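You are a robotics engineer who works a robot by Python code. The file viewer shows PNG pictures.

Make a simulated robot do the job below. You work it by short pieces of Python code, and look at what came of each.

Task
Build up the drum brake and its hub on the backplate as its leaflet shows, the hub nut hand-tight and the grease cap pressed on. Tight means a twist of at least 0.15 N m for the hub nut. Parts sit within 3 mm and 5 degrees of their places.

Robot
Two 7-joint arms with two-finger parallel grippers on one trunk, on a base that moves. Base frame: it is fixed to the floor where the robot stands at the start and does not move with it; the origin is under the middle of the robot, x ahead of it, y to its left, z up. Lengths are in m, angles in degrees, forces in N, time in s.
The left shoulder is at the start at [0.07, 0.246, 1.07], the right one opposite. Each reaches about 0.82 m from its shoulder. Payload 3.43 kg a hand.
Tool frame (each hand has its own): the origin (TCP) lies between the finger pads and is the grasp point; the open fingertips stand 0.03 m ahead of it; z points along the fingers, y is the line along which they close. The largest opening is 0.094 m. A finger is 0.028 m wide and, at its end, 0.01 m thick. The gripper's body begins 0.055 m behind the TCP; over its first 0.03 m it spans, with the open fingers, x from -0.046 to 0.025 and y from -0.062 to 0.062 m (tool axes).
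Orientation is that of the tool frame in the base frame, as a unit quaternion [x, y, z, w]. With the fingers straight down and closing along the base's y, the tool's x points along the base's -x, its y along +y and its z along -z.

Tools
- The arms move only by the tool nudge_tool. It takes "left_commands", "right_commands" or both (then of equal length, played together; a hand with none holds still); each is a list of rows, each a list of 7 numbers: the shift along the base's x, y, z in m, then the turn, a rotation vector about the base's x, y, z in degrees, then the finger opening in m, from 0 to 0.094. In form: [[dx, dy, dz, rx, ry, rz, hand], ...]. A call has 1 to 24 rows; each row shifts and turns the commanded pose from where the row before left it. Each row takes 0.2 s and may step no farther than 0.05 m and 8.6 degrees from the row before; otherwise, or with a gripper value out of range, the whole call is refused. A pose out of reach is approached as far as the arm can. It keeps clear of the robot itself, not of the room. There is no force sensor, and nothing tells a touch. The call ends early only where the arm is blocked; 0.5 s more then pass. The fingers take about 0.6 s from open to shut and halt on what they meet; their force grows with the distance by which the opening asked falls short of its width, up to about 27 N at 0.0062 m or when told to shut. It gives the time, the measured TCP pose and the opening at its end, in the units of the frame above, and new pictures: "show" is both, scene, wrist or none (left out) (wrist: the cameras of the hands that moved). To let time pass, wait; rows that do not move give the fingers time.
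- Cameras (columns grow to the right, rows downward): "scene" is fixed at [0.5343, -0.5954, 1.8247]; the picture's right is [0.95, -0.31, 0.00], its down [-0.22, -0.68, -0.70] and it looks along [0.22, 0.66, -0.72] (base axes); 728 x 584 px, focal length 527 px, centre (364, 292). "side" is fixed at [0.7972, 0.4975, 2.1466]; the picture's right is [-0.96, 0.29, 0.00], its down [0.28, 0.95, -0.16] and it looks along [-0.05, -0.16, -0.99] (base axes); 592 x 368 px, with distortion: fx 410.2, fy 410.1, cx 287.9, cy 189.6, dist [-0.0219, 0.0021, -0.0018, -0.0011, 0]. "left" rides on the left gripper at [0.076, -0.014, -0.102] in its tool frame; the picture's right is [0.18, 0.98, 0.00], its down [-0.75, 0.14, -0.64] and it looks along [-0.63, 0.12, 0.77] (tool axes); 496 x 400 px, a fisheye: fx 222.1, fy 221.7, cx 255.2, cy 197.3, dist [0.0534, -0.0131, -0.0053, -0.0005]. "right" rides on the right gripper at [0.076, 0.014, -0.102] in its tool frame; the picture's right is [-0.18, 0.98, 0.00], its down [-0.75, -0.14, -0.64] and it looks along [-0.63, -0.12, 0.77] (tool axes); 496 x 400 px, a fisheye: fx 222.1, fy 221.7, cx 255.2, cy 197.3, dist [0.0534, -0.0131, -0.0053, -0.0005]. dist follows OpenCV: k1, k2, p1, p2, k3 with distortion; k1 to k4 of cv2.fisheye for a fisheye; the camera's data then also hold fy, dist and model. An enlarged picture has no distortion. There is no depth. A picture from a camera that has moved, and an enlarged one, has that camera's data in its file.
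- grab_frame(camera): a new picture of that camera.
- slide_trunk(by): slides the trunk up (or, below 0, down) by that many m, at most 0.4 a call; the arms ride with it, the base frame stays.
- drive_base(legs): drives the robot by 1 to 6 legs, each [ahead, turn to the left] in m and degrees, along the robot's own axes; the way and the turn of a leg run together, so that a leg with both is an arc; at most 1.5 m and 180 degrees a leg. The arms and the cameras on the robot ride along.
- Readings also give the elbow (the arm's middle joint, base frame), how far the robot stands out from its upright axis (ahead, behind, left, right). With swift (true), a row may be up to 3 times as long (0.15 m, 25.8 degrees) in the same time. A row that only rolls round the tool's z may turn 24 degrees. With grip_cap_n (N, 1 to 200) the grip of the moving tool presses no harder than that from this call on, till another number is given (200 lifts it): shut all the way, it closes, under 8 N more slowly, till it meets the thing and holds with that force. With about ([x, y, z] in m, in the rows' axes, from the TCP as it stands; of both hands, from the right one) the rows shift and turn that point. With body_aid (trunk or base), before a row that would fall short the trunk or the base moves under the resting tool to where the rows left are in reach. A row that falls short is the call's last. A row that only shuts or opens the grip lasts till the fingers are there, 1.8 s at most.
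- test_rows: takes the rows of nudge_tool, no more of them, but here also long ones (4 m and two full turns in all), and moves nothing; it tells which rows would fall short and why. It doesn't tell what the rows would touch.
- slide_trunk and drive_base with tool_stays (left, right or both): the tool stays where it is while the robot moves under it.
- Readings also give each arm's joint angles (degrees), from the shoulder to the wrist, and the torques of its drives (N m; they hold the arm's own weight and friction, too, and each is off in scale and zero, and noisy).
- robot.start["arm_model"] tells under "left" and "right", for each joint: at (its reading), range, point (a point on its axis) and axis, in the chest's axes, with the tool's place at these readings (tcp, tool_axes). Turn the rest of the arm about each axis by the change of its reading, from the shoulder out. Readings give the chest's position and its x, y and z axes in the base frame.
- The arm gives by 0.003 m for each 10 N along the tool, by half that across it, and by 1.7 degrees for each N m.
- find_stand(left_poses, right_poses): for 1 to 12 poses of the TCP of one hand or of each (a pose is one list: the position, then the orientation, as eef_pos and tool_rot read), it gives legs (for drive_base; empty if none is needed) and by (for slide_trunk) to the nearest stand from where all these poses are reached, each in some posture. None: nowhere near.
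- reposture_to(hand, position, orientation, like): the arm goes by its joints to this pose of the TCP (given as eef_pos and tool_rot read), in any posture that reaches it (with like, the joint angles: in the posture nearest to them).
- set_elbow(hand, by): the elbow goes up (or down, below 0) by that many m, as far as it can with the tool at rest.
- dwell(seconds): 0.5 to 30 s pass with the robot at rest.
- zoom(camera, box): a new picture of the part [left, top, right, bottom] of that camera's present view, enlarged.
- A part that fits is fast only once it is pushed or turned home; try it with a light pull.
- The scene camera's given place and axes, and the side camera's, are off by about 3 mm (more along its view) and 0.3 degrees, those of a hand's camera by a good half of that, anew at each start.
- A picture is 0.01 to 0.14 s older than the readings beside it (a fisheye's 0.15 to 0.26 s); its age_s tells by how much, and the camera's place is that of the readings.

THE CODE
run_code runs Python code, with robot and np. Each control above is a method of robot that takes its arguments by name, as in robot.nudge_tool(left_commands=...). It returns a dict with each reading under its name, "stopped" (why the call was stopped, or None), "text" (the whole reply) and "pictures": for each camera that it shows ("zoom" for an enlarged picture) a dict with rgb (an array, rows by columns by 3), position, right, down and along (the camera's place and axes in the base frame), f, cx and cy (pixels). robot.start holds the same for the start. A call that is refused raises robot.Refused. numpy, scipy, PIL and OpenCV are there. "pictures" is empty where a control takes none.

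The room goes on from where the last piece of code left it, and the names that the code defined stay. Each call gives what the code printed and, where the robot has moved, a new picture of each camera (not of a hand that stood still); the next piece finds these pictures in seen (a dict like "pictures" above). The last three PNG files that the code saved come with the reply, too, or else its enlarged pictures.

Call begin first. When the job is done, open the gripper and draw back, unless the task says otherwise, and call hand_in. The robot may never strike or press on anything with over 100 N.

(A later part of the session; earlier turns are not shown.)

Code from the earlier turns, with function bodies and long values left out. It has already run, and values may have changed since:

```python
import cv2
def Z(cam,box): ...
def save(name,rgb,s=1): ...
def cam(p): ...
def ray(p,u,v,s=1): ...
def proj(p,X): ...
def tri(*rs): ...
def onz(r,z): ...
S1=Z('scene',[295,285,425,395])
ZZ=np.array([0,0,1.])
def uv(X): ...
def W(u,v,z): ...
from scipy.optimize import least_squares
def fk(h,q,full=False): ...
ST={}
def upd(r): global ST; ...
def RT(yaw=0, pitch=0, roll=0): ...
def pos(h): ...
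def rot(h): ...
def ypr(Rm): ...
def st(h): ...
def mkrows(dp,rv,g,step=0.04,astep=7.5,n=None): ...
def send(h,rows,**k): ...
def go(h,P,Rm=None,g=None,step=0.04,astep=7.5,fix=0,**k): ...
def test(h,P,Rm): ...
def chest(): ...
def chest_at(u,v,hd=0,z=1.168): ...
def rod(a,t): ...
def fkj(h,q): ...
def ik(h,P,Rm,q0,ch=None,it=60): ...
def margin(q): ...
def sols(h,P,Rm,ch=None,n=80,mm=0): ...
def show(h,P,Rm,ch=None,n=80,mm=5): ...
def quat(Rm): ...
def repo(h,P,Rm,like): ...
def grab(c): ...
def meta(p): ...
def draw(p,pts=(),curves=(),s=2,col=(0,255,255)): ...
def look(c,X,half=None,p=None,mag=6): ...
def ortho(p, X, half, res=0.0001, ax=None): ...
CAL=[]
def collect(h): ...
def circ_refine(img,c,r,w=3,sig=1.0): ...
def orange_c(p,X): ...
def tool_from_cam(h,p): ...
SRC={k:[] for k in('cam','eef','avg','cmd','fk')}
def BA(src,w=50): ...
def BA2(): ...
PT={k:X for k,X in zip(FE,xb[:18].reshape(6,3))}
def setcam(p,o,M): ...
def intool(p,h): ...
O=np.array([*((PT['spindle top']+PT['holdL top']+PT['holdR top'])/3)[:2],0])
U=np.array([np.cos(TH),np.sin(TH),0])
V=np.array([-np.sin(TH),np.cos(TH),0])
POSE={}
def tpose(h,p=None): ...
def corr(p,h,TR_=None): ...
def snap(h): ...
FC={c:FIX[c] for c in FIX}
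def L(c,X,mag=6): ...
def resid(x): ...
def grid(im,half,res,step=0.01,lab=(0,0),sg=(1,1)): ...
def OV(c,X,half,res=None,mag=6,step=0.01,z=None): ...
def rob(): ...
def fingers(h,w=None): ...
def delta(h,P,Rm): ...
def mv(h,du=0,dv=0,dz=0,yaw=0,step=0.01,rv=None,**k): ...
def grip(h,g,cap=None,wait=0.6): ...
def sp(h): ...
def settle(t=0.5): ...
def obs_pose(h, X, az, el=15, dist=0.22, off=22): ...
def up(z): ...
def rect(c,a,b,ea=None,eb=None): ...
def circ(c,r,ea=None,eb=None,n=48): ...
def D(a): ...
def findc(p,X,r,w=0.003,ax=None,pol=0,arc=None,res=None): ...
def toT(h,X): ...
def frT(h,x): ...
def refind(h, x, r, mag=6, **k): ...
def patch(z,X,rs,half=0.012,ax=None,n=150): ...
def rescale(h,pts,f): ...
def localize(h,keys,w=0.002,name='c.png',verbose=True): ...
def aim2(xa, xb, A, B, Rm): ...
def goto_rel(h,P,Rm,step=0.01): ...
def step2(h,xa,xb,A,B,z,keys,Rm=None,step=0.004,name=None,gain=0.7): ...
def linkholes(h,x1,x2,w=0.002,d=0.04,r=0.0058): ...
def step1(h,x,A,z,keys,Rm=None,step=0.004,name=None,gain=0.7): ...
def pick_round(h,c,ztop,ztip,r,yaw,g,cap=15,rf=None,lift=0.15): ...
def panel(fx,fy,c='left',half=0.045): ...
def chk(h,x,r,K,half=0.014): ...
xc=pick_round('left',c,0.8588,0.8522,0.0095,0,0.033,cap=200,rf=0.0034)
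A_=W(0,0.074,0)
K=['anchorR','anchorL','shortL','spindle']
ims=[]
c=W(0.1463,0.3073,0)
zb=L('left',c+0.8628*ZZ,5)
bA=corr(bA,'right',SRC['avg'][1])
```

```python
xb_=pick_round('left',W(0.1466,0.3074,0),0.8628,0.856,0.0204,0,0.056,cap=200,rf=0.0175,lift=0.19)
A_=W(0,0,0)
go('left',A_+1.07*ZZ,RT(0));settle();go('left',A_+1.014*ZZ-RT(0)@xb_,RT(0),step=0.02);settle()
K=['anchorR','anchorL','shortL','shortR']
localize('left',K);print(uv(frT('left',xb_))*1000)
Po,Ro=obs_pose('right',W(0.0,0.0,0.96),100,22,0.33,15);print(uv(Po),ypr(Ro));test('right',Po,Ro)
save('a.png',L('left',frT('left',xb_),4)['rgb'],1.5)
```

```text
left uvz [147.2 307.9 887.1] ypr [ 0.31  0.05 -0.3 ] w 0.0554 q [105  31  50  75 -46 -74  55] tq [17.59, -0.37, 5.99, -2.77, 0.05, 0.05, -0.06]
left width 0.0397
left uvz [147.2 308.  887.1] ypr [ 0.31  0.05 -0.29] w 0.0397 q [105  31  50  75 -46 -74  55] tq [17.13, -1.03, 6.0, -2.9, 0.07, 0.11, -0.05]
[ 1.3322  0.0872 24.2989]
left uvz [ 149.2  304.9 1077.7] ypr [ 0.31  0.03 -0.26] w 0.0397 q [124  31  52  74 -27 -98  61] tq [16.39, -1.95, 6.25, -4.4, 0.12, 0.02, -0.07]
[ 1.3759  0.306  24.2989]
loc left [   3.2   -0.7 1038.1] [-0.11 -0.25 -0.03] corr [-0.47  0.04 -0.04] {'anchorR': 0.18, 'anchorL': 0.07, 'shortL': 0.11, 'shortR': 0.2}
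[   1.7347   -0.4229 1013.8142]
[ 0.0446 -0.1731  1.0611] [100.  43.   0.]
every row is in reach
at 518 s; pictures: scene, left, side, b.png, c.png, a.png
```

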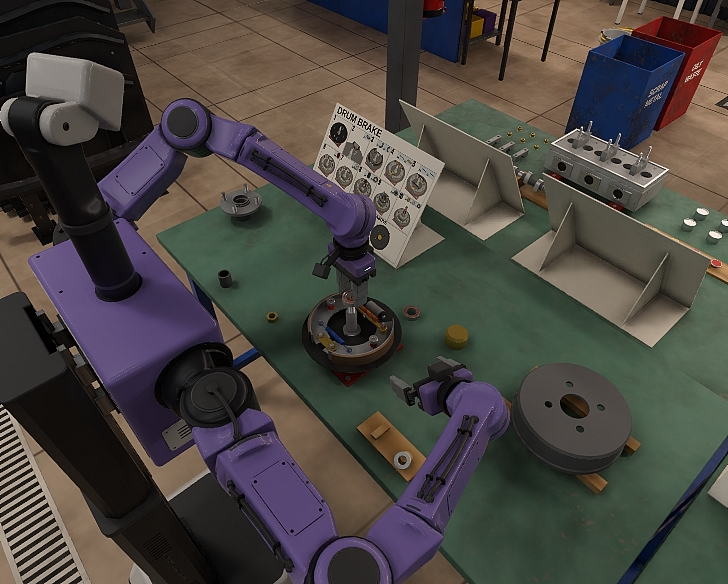

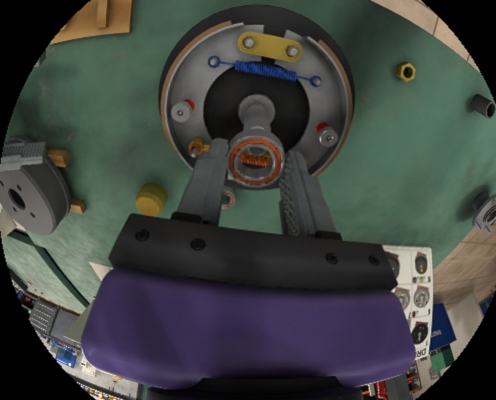

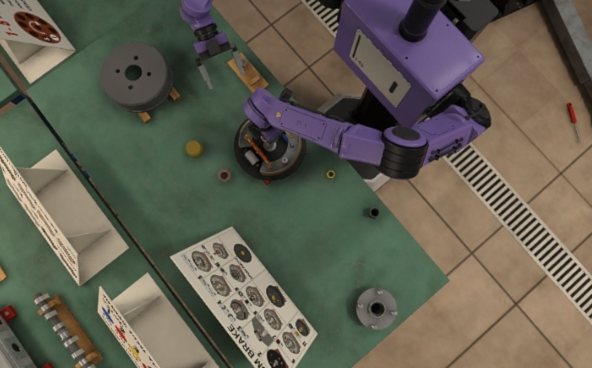

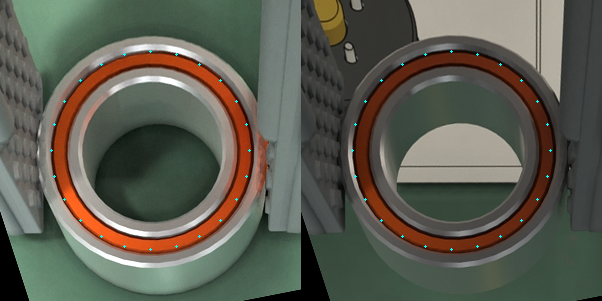

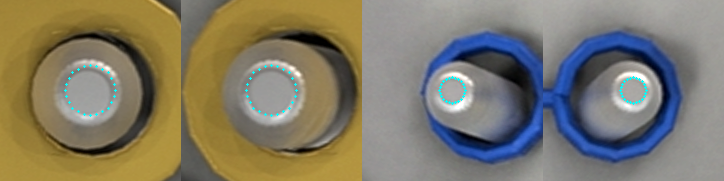

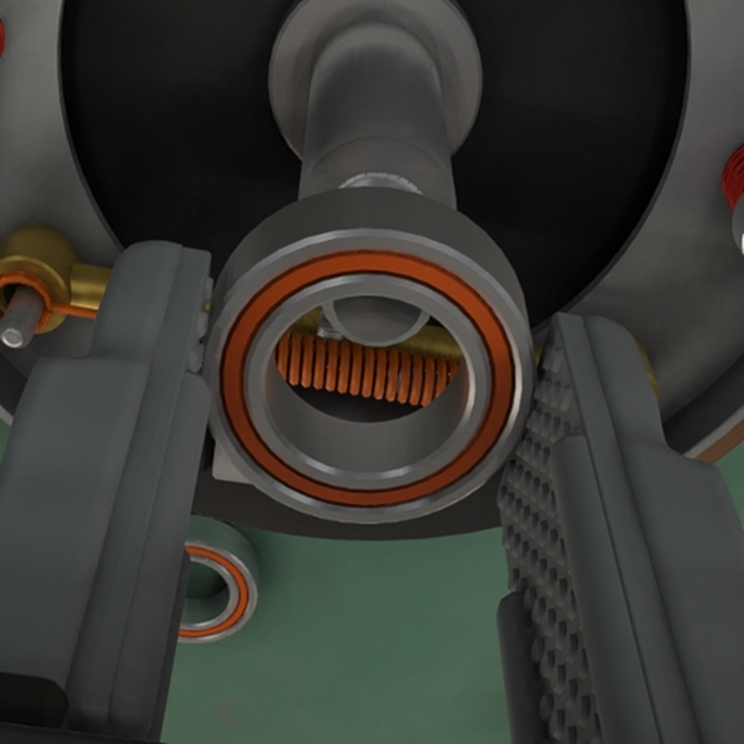

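```python
def orange_fit(p,X,ax=None):
    ex,ey=ax if ax is not None else (-V,-U)
    im=ortho(p,X,0.024,0.0001,(ex,ey)).astype(float);m=(im[...,0]>1.7*im[...,1])&(im[...,0]>45)
    y,x=np.nonzero(m);rr=np.hypot(x-240,y-240);k=(rr>125)&(rr<200);x,y=x[k],y[k]
    f=least_squares(lambda c:np.hypot(x-c[0],y-c[1])-c[2],[240,240,162],loss='soft_l1',f_scale=15).x
    return np.array(X)+(f[0]-240)*0.0001*ex+(f[1]-240)*0.0001*ey,f[2]*0.0001
print([round(orange_fit(corr(CAL[i]['z']['bearingA'],CAL[i]['h'],SRC['avg'][i]),PT['bearingA'])[1]*1000,3) for i in(0,1,2,6,7,9,10,11,12,16,17,19)])
def held_bearing(h,x):
    T,Rt=POSE[h];X=frT(h,x);Y,r=orange_fit(L(h,X,5),X,(-Rt[:,1],Rt[:,0]));return toT(h,Y),r
xb_,r=held_bearing('left',xb_);print(xb_*1000,r)
step1('left',xb_,A_,1.000,K,Rm=RT(0),gain=1)
K2=K+['spindle']
step1('left',xb_,A_,0.988,K2)
ims=[patch(L('left',frT('left',xb_),5),frT('left',xb_),0.0124,0.024)]
step1('left',xb_,A_,0.975,K2,step=0.003)
ims+=[patch(L('left',frT('left',xb_),5),frT('left',xb_),0.0124,0.024)]
print(held_bearing('left',xb_))
save('a.png',np.hstack(ims),1.6)
```

```text
[np.float64(16.558), np.float64(16.572), np.float64(16.497), np.float64(16.554), np.float64(16.518), np.float64(16.561), np.float64(16.492), np.float64(16.556), np.float64(16.538), np.float64(16.54), np.float64(16.547), np.float64(16.556)]
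[ 1.6899 -0.2286 24.2989] 0.01653360942387612
loc left [   1.6    0.3 1022.6] [-0.07 -0.23 -0.11] corr [-0.25 -0.74  0.09] {'anchorR': 0.18, 'anchorL': 0.1, 'shortL': 0.02, 'shortR': 0.16}
   err [-0.17  0.03 -1.69] tq [14.1, 4.6, 5.53, -5.14, 0.1, 0.04, -0.04]
loc left [   1.2    0.1 1012.8] [-0.11 -0.27 -0.1 ] corr [ 0.22 -0.77  0.85] {'anchorR': 0.24, 'anchorL': 0.1, 'shortL': 0.13, 'shortR': 0.1, 'spindle': 0.28}
   err [-0.57 -0.21  0.5 ] tq [14.67, 5.13, 5.56, -4.73, 0.01, 0.11, 0.01]
loc left [  1.3   0.5 999.6] [-0.1  -0.27 -0.12] corr [-0.29  0.49  0.12] {'anchorR': 0.24, 'anchorL': 0.06, 'shortL': 0.1, 'shortR': 0.11, 'spindle': 0.17}
   err [-0.47  0.2   0.34] tq [14.52, 4.63, 5.47, -5.06, 0.09, 0.02, -0.05]
(array([ 0.0017, -0.0002,  0.0243]), np.float64(0.016548828551922048))
at 523 s; pictures: scene, left, side, a.png
```

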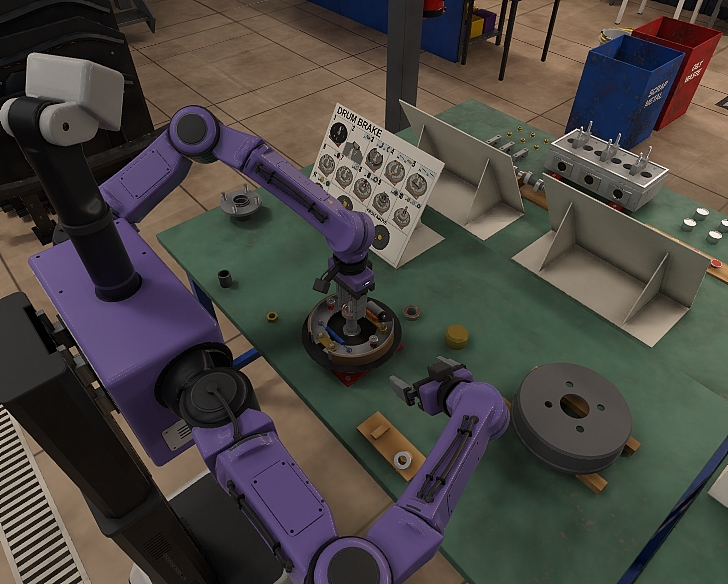

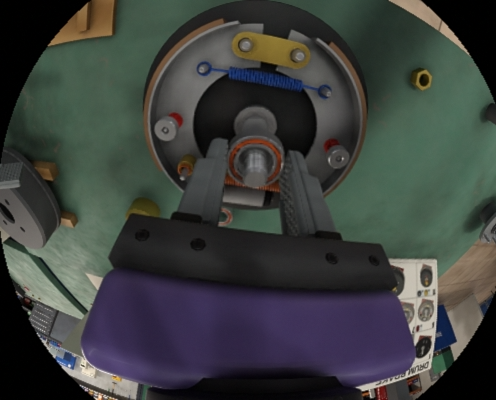

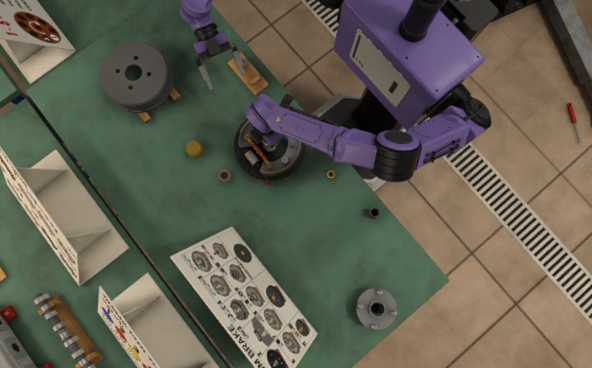

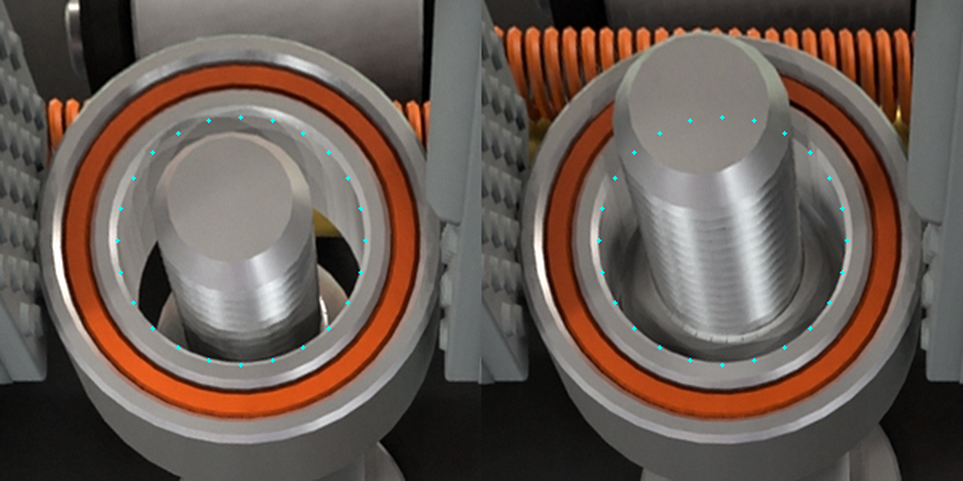

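```python
S1c=setcam(S1,*cam(FC['scene']))
def onaxis(r,c=None):
    o,d=r;c=O if c is None else c;t=((c-o)[:2]@d[:2])/(d[:2]@d[:2]);return uv(o+t*d)
print(onaxis(ray(S1c,512,378,1.6)),onaxis(ray(S1c,505,153,1.6)))
for zt in(0.960,0.945,0.932,0.925):
    step1('left',xb_,A_,zt,K,step=0.004,gain=0.4)
print(held_bearing('left',xb_))
snap('right');save('a.png',np.hstack([up(L('right',W(0,0,0.98),3)),L('left',frT('left',xb_),3)['rgb']]),1.4)
```

```text
[ 0.0001 -0.0001  0.9058] [-0.      0.      0.9945]
loc left [  2.1   0.1 984.1] [-0.11 -0.18 -0.07] corr [-0.57 -0.26 -0.32] {'anchorR': 0.22, 'anchorL': 0.41, 'shortL': 0.13, 'shortR': 0.09}
   err [ 0.3  -0.12 -0.15] tq [14.57, 4.34, 5.52, -4.81, -0.05, 0.05, -0.06]
loc left [  2.1  -0.1 969.4] [-0.09 -0.19  0.07] corr [-0.31  0.22 -0.42] {'anchorR': 0.24, 'anchorL': 0.39, 'shortL': 0.15, 'shortR': 0.09}
   err [ 0.33 -0.25  0.13] tq [14.75, 4.33, 5.86, -4.64, 0.01, 0.14, -0.05]
loc left [  2.1   0.1 956.7] [-0.05 -0.23 -0.07] corr [-0.58  0.42 -0.71] {'anchorR': 0.23, 'anchorL': 0.4, 'shortL': 0.11, 'shortR': 0.06}
   err [ 0.35 -0.18  0.37] tq [14.46, 3.82, 5.75, -4.87, 0.02, 0.11, -0.05]
loc left [  2.2   0.1 948.6] [-0.12 -0.18 -0.03] corr [-0.01 -0.33  0.35] {'anchorR': 0.18, 'anchorL': 0.37, 'shortL': 0.13, 'shortR': 0.13}
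   err [ 0.43 -0.17 -0.65] tq [14.93, 4.13, 5.7, -4.45, 0.02, 0.18, -0.05]
(array([ 0.0018, -0.0002,  0.0243]), np.float64(0.016571732127820236))
at 529 s; pictures: scene, left, side, a.png
```

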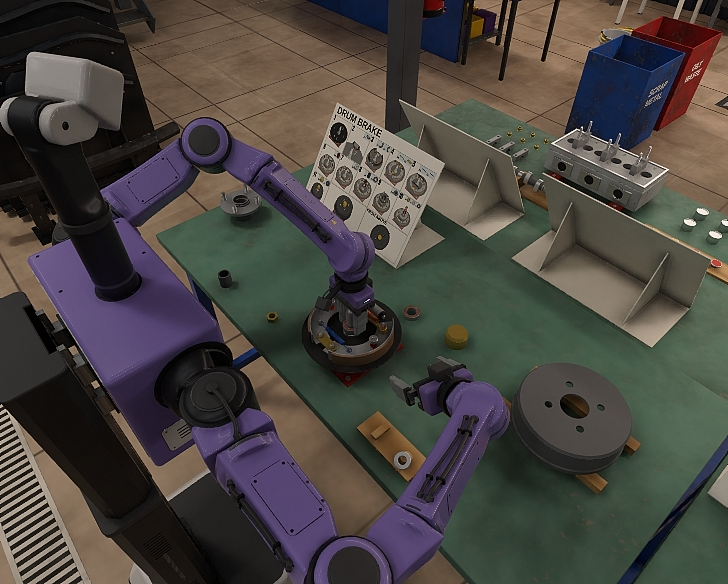

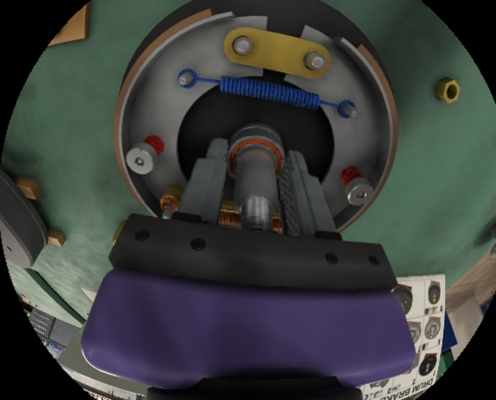

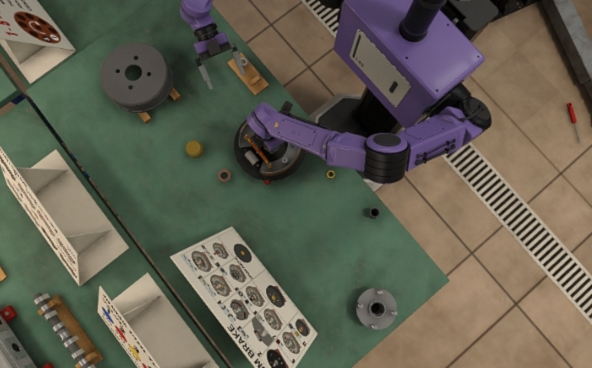

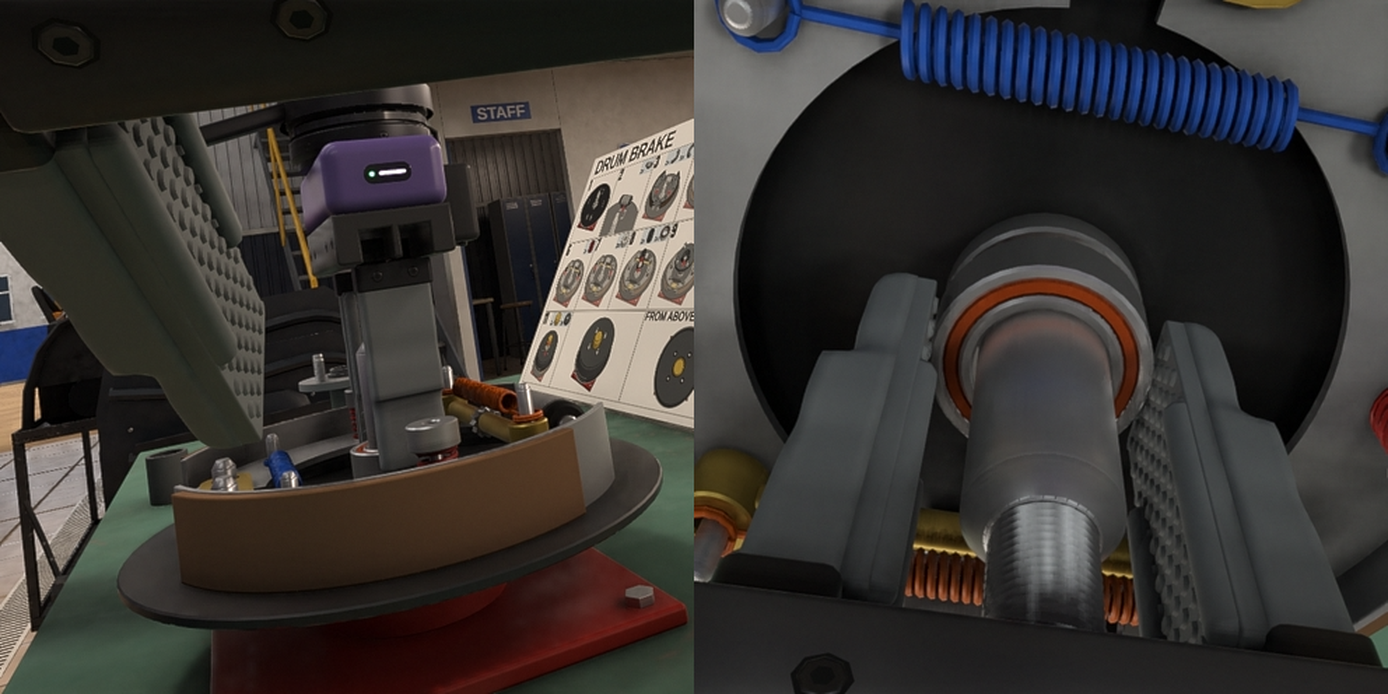

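```python
def chkb(h,x,K):
    settle();localize(h,K,name=None,verbose=False);y,r=held_bearing(h,x);print('part',(uv(frT(h,x))*1000).round(2),'in hand',(y*1000).round(2),round(r*1000,2),'tq',ST[h+'_joint torques'])
for d in(-0.004,-0.003,-0.003,0.004,0.001):
    mv('left',dz=d,step=0.001);chkb('left',xb_,K)
```

```text
part [  0.38  -0.21 921.57] in hand [ 1.77 -0.23 24.3 ] 16.58 tq [14.56, 3.4, 5.54, -4.61, 0.04, 0.18, -0.03]
part [  0.34  -0.24 920.49] in hand [ 1.77 -0.23 24.3 ] 16.59 tq [12.62, 3.24, 4.61, -3.58, 0.09, 0.22, -0.07]
part [  0.32  -0.2  920.28] in hand [ 1.72 -0.2  24.3 ] 16.58 tq [10.68, 2.04, 2.86, -2.52, -0.17, 0.09, -0.07]
part [  0.34  -0.29 920.36] in hand [ 1.73 -0.21 24.3 ] 16.58 tq [12.22, 2.49, 4.68, -3.48, 0.08, 0.24, -0.05]
part [  0.32  -0.24 920.27] in hand [ 1.71 -0.2  24.3 ] 16.59 tq [13.87, 3.35, 5.34, -4.39, 0.09, 0.11, -0.05]
at 536 s; pictures: scene, left, side, 1632_zoom.png, 1633_zoom.png, 1634_zoom.png
```

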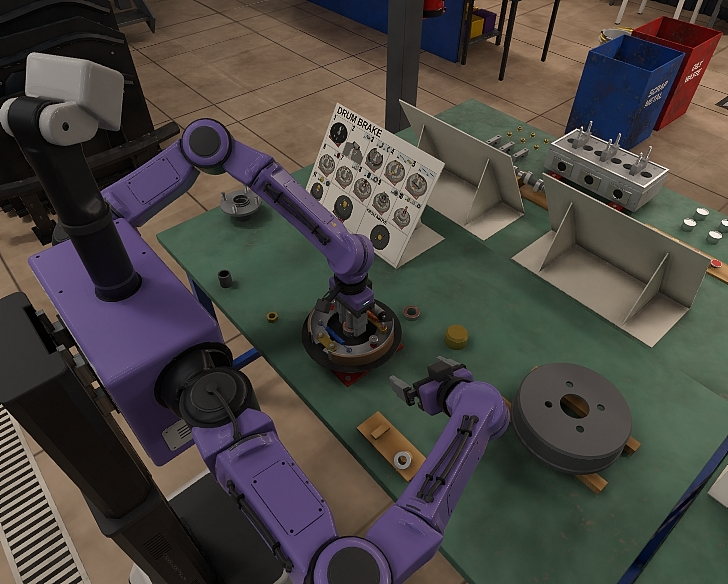

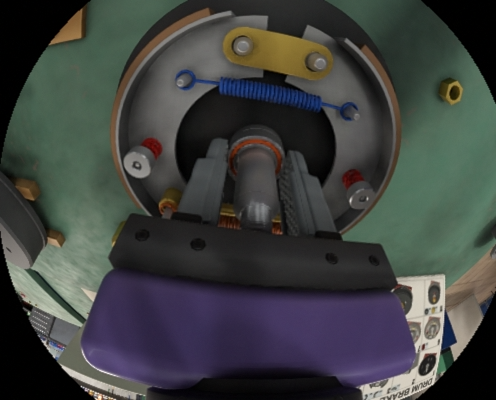

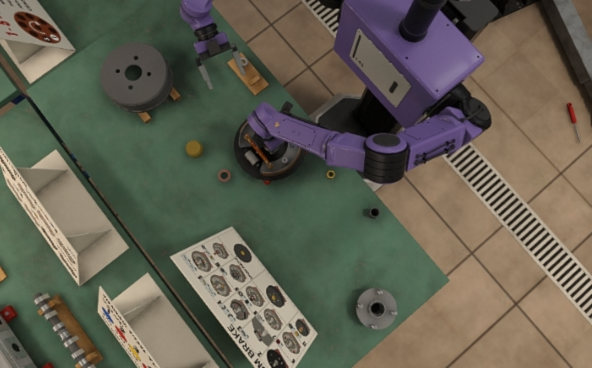

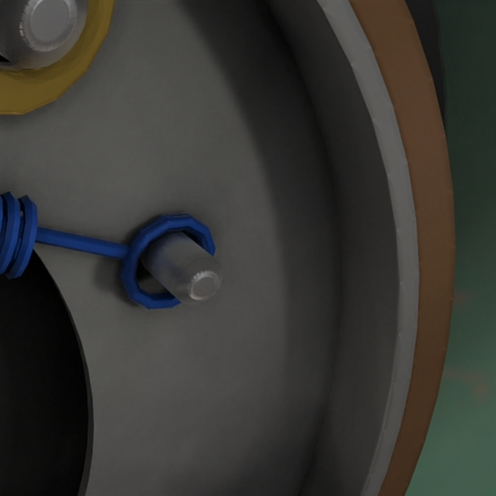

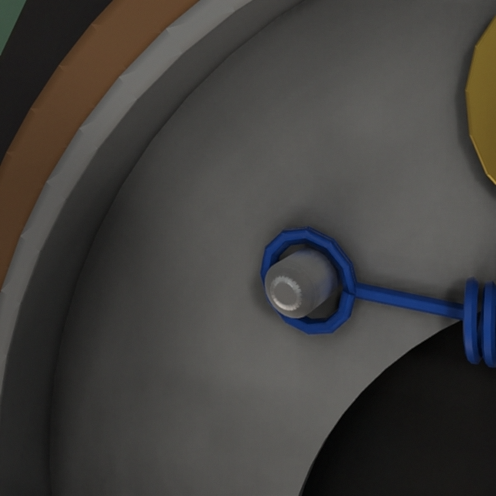

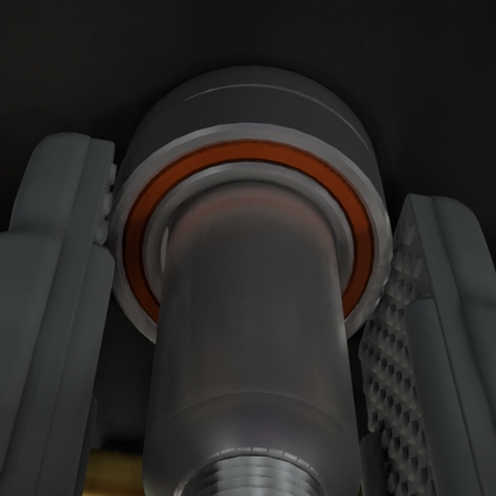

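```python
for d in(0.001,0.001):
    mv('left',dz=d,step=0.001);chkb('left',xb_,K)
z=corr(CAL[15]['z']['spindle top'],'left',SRC['avg'][15])
save('a.png',np.hstack([draw(S1c,curves=[circ(W(0,0,zz),0.020) for zz in(0.9003,0.9083)],s=3)[520:900,720:1200],draw(S1c,s=3)[520:900,720:1200]]),1.4)
```

```text
part [  0.28  -0.22 920.9 ] in hand [ 1.76 -0.19 24.3 ] 16.56 tq [14.91, 4.11, 5.65, -4.8, 0.01, 0.16, -0.03]
part [  0.36  -0.24 921.9 ] in hand [ 1.72 -0.2  24.3 ] 16.58 tq [14.7, 4.06, 5.8, -4.76, 0.05, 0.15, -0.02]
at 538 s; pictures: scene, side, a.png
```

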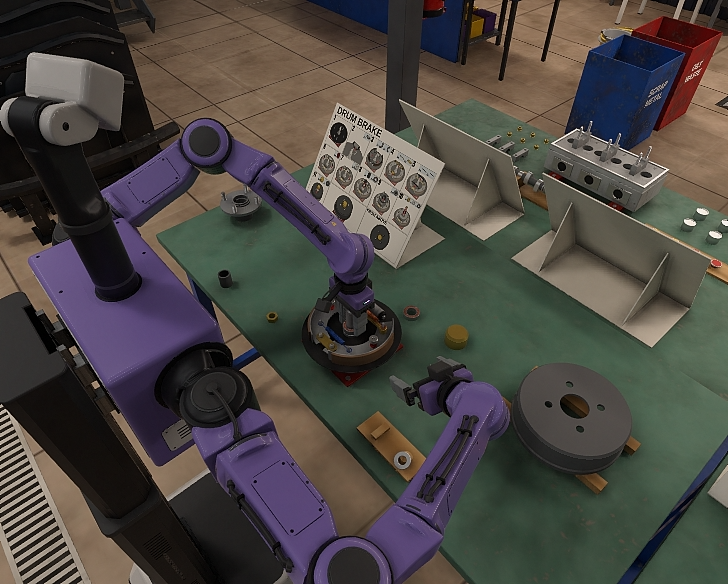

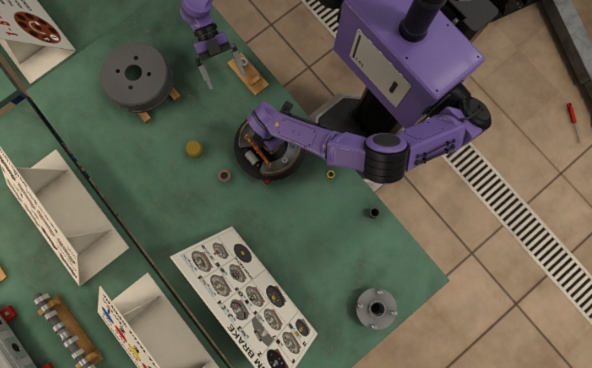

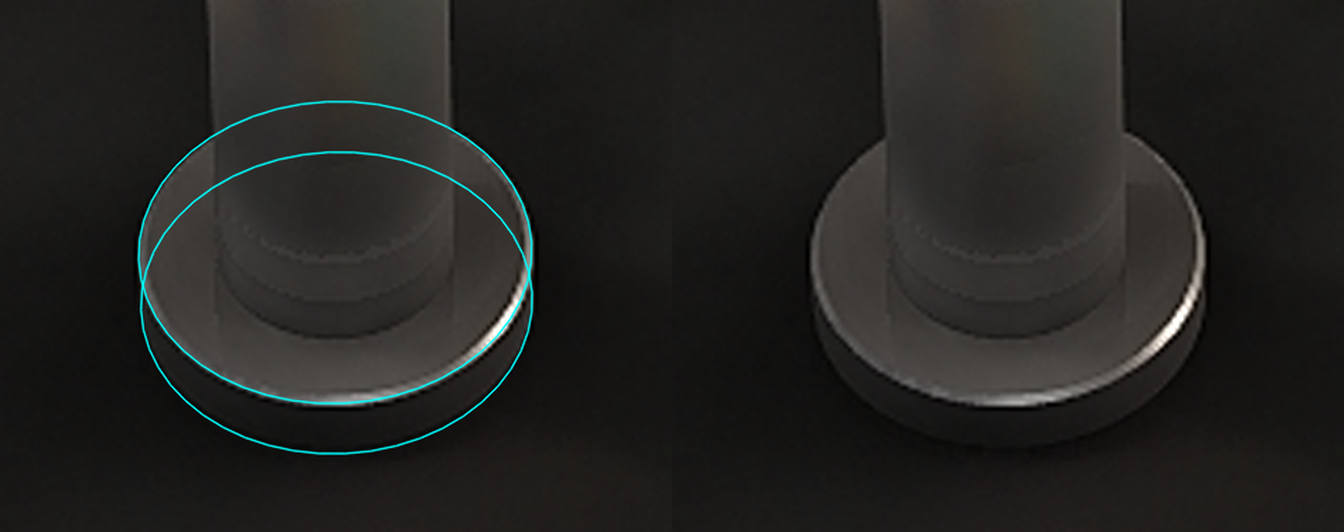

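```python
mv('left',dz=-0.002,step=0.001);settle()
grip('left',0.047);mv('left',dz=0.03,step=0.01);mv('left',dz=0.09,step=0.02)
c=W(-0.1190,0.3684,0)
go('left',W(-0.05,0.3,1.06),RT(-30),g=0.05)
test('left',c+0.90*ZZ,RT(-45))
go('left',c+1.0*ZZ,RT(-45));settle();go('left',c+0.94*ZZ,RT(-45));settle();sp('left')
save('a.png',OV('left',c+0.8883*ZZ,0.025,step=0.005,mag=4))
```

```text
left width 0.0469
every row is in reach
left uvz [-119.3  368.   939.5] ypr [-44.83   0.06  -0.  ] w 0.0498 q [ 137   90   34  142  -66 -102   39] tq [6.66, -5.32, 5.82, 0.88, 0.08, -0.04, -0.08]
at 548 s; pictures: scene, left, side, a.png
```

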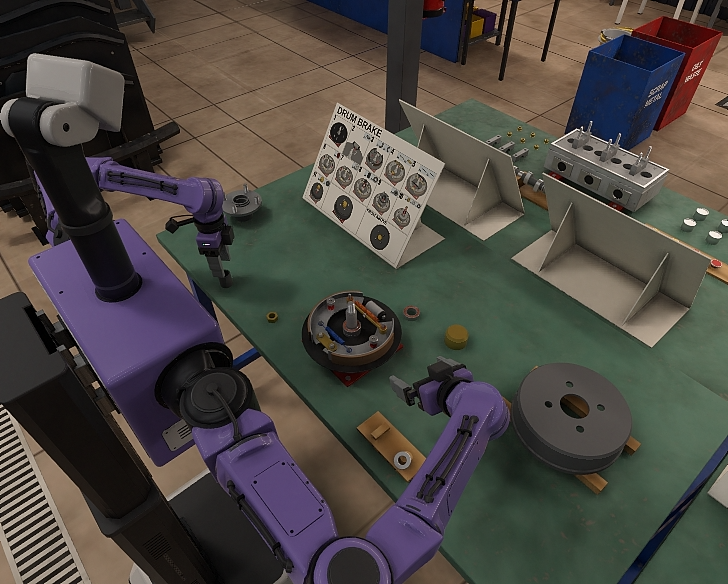

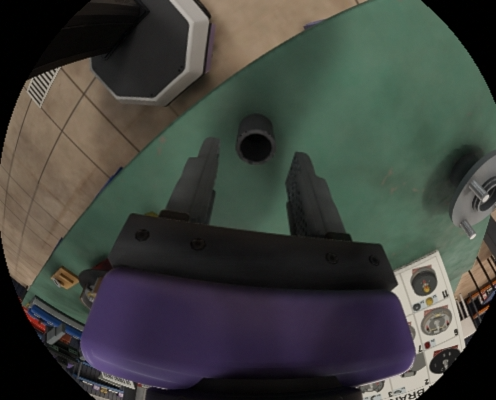

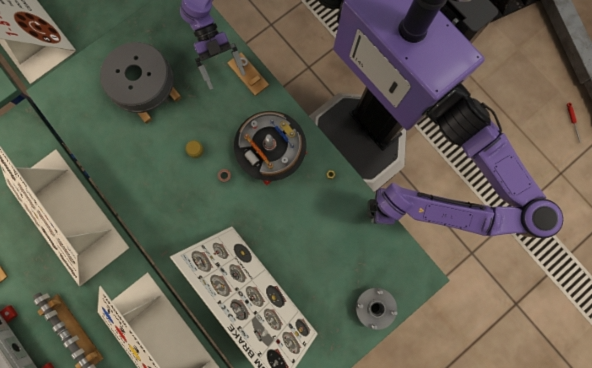

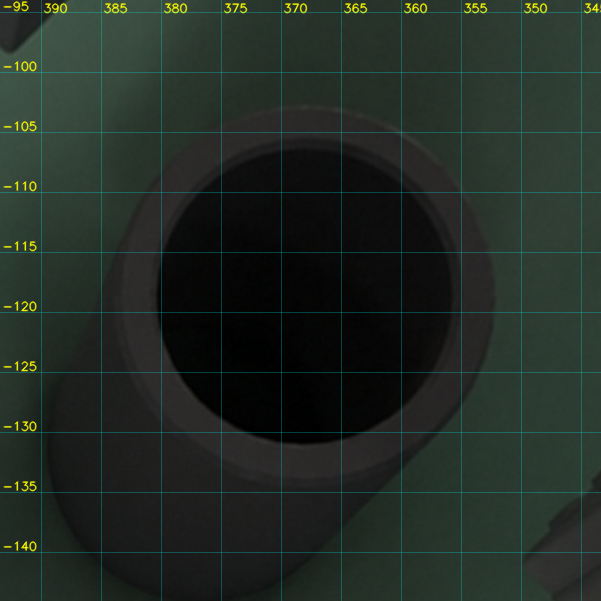

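```python
xs=pick_round('left',W(-0.1187,0.368,0),0.8885,0.868,0.0158,-45,0.048,cap=200,rf=0.0125,lift=0.10)
go('left',W(-0.05,0.25,1.08),RT(-20));go('left',A_+1.08*ZZ,RT(0));settle();go('left',A_+1.04*ZZ-RT(0)@xs,RT(0),step=0.02);settle()
localize('left',K);print(uv(frT('left',xs))*1000)
x,z=refind('left',xs,0.0158,w=0.0015,mag=5);print(x*1000)
save('a.png',np.hstack([patch(z,frT('left',x),[0.0125,0.0158],0.02,n=248),L('left',frT('left',xs),4)['rgb']]),1.3)
```

```text
left uvz [-119.1  367.9  897.2] ypr [-44.82  -0.     0.05] w 0.0478 q [132  85  30 140 -76 -90  36] tq [6.76, -4.58, 5.74, 1.48, 0.07, -0.01, -0.08]
left width 0.0314
left uvz [-119.5  368.1  897.1] ypr [-44.83   0.     0.06] w 0.0314 q [132  86  30 140 -76 -90  36] tq [6.9, -4.94, 5.71, 1.43, 0.06, 0.0, -0.05]
[ 0.4431 -0.2728  8.6251]
left uvz [-117.1  369.2  996.5] ypr [-44.87   0.03   0.07] w 0.0314 q [ 144   90   39  142  -50 -113   44] tq [6.15, -6.05, 6.07, -0.49, 0.03, 0.02, -0.05]
[ 0.4431 -0.2416  8.6251]
loc left [  -1.3   -0.4 1048.6] [-0.16 -0.02  0.07] corr [-0.16 -0.76 -0.01] {'anchorR': 0.26, 'anchorL': 0.08, 'shortL': 0.06, 'shortR': 0.16}
[  -1.7183   -0.6189 1039.9673]
[ 0.6406 -0.1231  8.6251]
Traceback (most recent call last):
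  File "code84", line 5, in <module>
    save('a.png',np.hstack([patch(z,frT('left',x),[0.0125,0.0158],0.02,n=248),L('left',frT('left',xs),4)['rgb']]),1.3)
                 ~~~~~~~~~^^^^^^^^^^^^^^^^^^^^^^^^^^^^^^^^^^^^^^^^^^^^^^^^^^^^^^^^^^^^^^^^^^^^^^^^^^^^^^^^^^^^^^^
ValueError: all the input array dimensions except for the concatenation axis must match exactly, but along dimension 0, the array at index 0 has size 497 and the array at index 1 has size 496
at 560 s; pictures: scene, left, side, b.png, c.png
```

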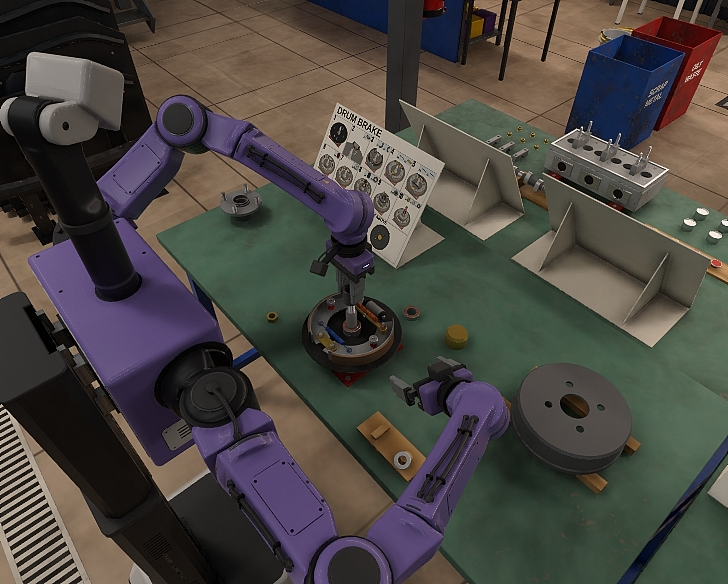

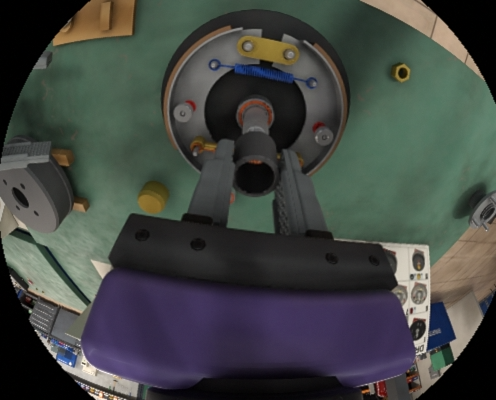

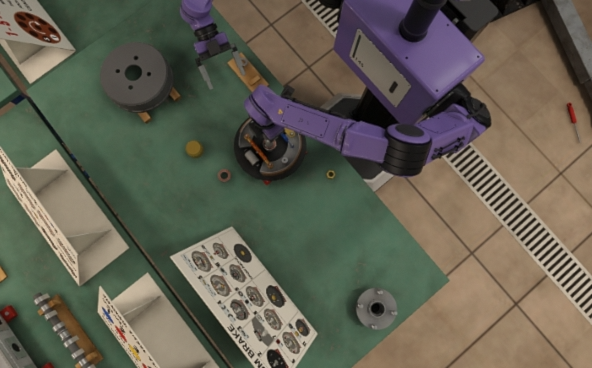

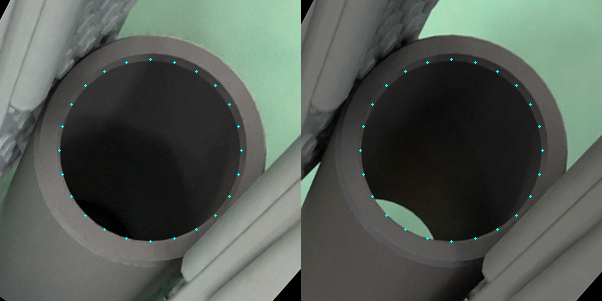

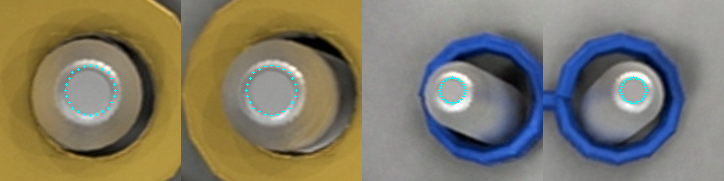

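```python
def hs_(*ims,H=496): return np.hstack([cv2.resize(np.ascontiguousarray(i).astype(np.uint8),(int(round(i.shape[1]*H/i.shape[0])),H),interpolation=cv2.INTER_CUBIC) for i in ims])
xs=np.array([0.0003,-0.0002,0.0086])
step1('left',xs,A_,1.025,K,gain=1,step=0.005)
for zt in(1.012,1.003,0.988,0.972,0.960):
    step1('left',xs,A_,zt,K,step=0.004,gain=0.5)
mv('left',dz=-0.003,step=0.001);settle();localize('left',K,name=None);print(uv(frT('left',xs))*1000,ST['left_joint torques'])
snap('right');save('a.png',hs_(up(L('right',W(0,0,0.96),4)),L('left',frT('left',xs),3)['rgb']),1.4)
```

```text
loc left [  -0.3    0.2 1034.3] [-0.19 -0.1   0.05] corr [-0.3  -0.01  0.57] {'anchorR': 0.19, 'anchorL': 0.09, 'shortL': 0.05, 'shortR': 0.22}
   err [-0.66  0.    0.74] tq [14.13, 4.59, 5.38, -5.31, 0.08, 0.01, -0.04]
loc left [  -0.4    0.2 1019.6] [-0.15 -0.01  0.01] corr [-1.75 -0.6   0.09] {'anchorR': 0.16, 'anchorL': 0.09, 'shortL': 0.06, 'shortR': 0.2}
   err [-0.74 -0.02 -0.95] tq [14.36, 4.88, 5.3, -5.17, 0.05, -0.03, -0.03]
loc left [   0.1    0.7 1012.1] [-0.18 -0.04  0.08] corr [ 0.01 -0.04 -0.02] {'anchorR': 0.13, 'anchorL': 0.08, 'shortL': 0.06, 'shortR': 0.22}
   err [-0.25  0.53  0.51] tq [14.29, 4.68, 5.52, -5.29, 0.08, -0.01, -0.02]
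loc left [  0.4   0.2 997.8] [-0.1  -0.02  0.05] corr [-0.12 -0.96  0.4 ] {'anchorR': 0.17, 'anchorL': 0.03, 'shortL': 0.06, 'shortR': 0.15}
   err [0.14 0.05 1.25] tq [14.34, 5.07, 5.48, -5.16, -0.02, 0.02, -0.03]
loc left [  0.6   0.4 981. ] [-0.23 -0.02  0.  ] corr [-0.07 -0.59 -0.3 ] {'anchorR': 0.2, 'anchorL': 0.38, 'shortL': 0.19, 'shortR': 0.1}
   err [0.27 0.25 0.44] tq [14.76, 5.11, 4.96, -5.12, -0.33, -0.17, -0.03]
loc left [  0.6   0.4 968.6] [-0.18  0.02 -0.01] corr [-1.19  0.41 -0.48] {'anchorR': 0.21, 'anchorL': 0.36, 'shortL': 0.17, 'shortR': 0.06}
   err [0.27 0.2  0.  ] tq [14.67, 5.14, 4.74, -5.43, -0.41, -0.15, -0.05]
loc left [  0.6   0.4 967.7] [-0.14 -0.03 -0.05] corr [-0.19 -0.3  -0.58] {'anchorR': 0.21, 'anchorL': 0.36, 'shortL': 0.14, 'shortR': 0.08}
[  0.2974   0.2226 959.1461] [11.93, 3.18, 3.86, -3.35, -0.01, 0.14, -0.06]
at 572 s; pictures: scene, left, side, a.png
```

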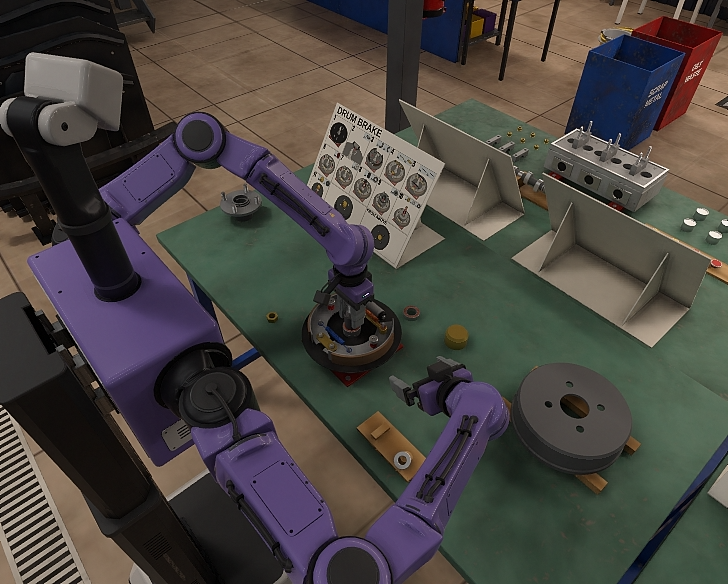

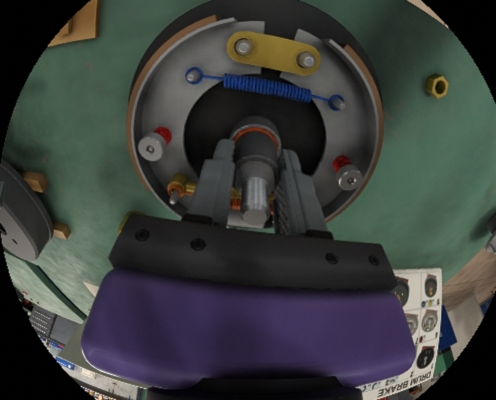

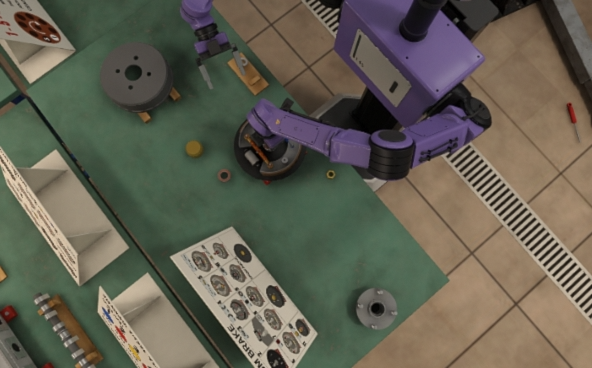

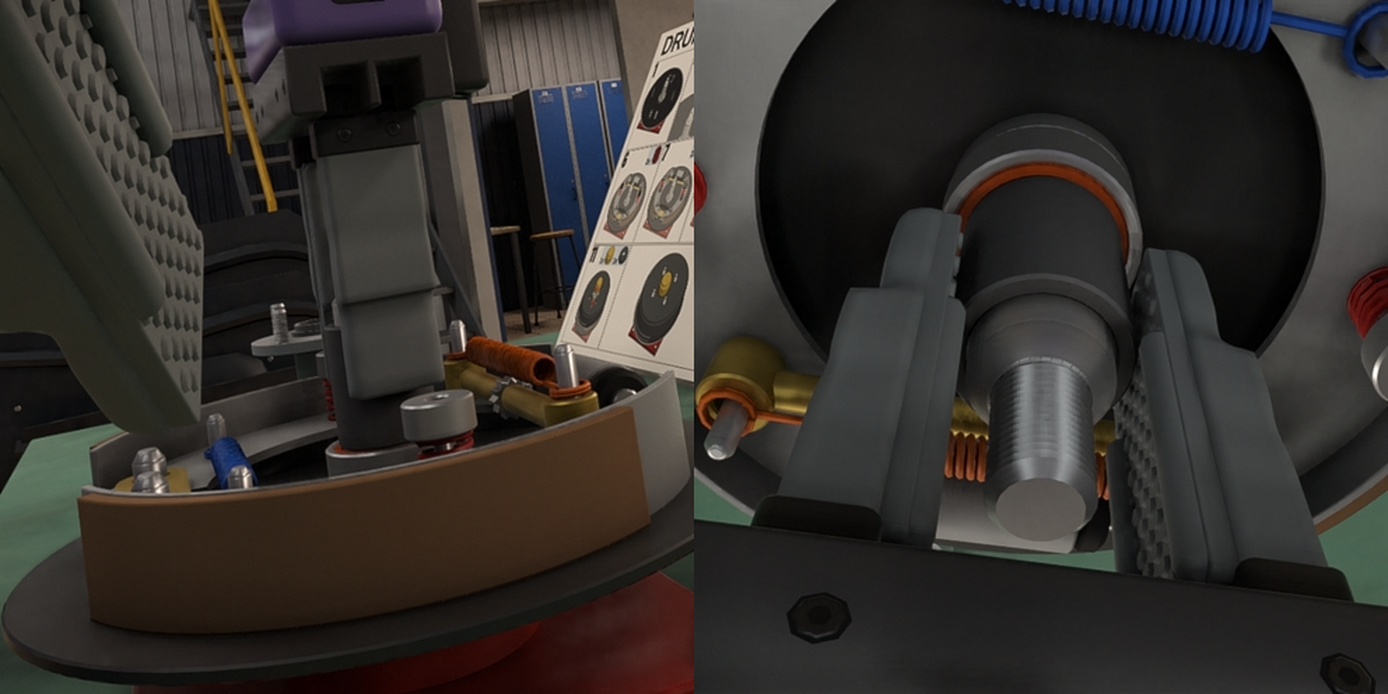

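```python
mv('left',dz=0.002,step=0.001);grip('left',0.039);mv('left',dz=0.03,step=0.01);mv('left',dz=0.06,step=0.02)
def survey():
    go('left',W(0.02,0,1.07),RT(0),g=0.094);settle();localize('left',K,name=None)
    pts=[(W(0.0427,0.0573,0.9355),0.012),(W(0.0427,-0.058,0.9355),0.012),(W(-0.0496,0.0495,0.921),0.012),(W(-0.0494,-0.0498,0.921),0.012),(W(-0.072,0.02,0.9228),0.012),(W(-0.072,-0.02,0.9228),0.012)]
    return np.hstack([patch(L('left',X),X,[],h_,n=120) for X,h_ in pts])
before=survey()
def press(h,X,yaw,depth=0.003):
    go(h,W(*uv(X)[:2],1.06),RT(yaw),g=0.0);settle();go(h,X+0.036*ZZ,RT(yaw),step=0.02);settle();go(h,X+0.033*ZZ,RT(yaw),step=0.003);settle();sp(h)
    dz=X[2]+0.0302-depth-POSE[h][0][2];mv(h,dz=dz,step=0.001);settle();sp(h)
    mv(h,dz=0.008,step=0.002);go(h,W(*uv(X)[:2],1.06),RT(yaw),step=0.02)
press('left',W(0.0427,0,0.9432),-90)
press('left',W(-0.0492,0,0.9288),-90)
press('left',W(-0.074,0,0.9228),0,0.0025)
after=survey()
save('a.png',np.vstack([before,after]))
```

```text
left width 0.0393
loc left [  20.6   -1.1 1069.9] [ 0.3  -0.03  0.09] corr [-0.25 -0.98 -0.46] {'anchorR': 0.26, 'anchorL': 0.2, 'shortL': 0.41, 'shortR': 0.17}
left uvz [ 43.4   1.9 976.2] ypr [-89.98  -0.28   0.03] w 0.0001 q [102   1  75  76 -46 -94  10] tq [15.92, 1.4, 7.27, -2.35, 0.07, -0.02, -0.06]
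left uvz [ 43.2   0.5 972. ] ypr [-89.96  -0.19   0.22] w 0.0001 q [102   1  74  76 -47 -94  10] tq [13.08, 0.78, 5.37, -1.52, 0.13, 0.12, -0.08]
left uvz [-47.4  -1.5 962.3] ypr [-89.97   0.05  -0.14] w 0.0001 q [105   4  73  96 -50 -88  23] tq [13.86, 1.83, 7.36, -2.01, 0.05, 0.02, -0.05]
left uvz [-47.    0.7 956.8] ypr [-89.99   0.05  -0.07] w 0.0001 q [105   4  73  96 -51 -87  22] tq [12.23, 1.08, 5.65, -1.06, 0.27, 0.0, -0.03]
left uvz [-73.8   0.1 955.6] ypr [-0.14  0.12 -0.07] w 0.0001 q [128  -6  56 101 -34 -61  97] tq [12.16, 4.68, 5.03, -4.26, 0.07, 0.04, -0.08]
left uvz [-72.7  -0.2 951.5] ypr [ 0.31 -0.3   0.2 ] w 0.0001 q [127  -6  56 100 -35 -62  98] tq [11.88, 4.65, 4.47, -4.25, 0.0, 0.17, -0.06]
loc left [  20.2    1.1 1070.4] [-0.19 -0.29 -0.02] corr [-0.68 -0.67 -0.7 ] {'anchorR': 0.19, 'anchorL': 0.27, 'shortL': 0.26, 'shortR': 0.27}
at 611 s; pictures: scene, left, side, a.png
```

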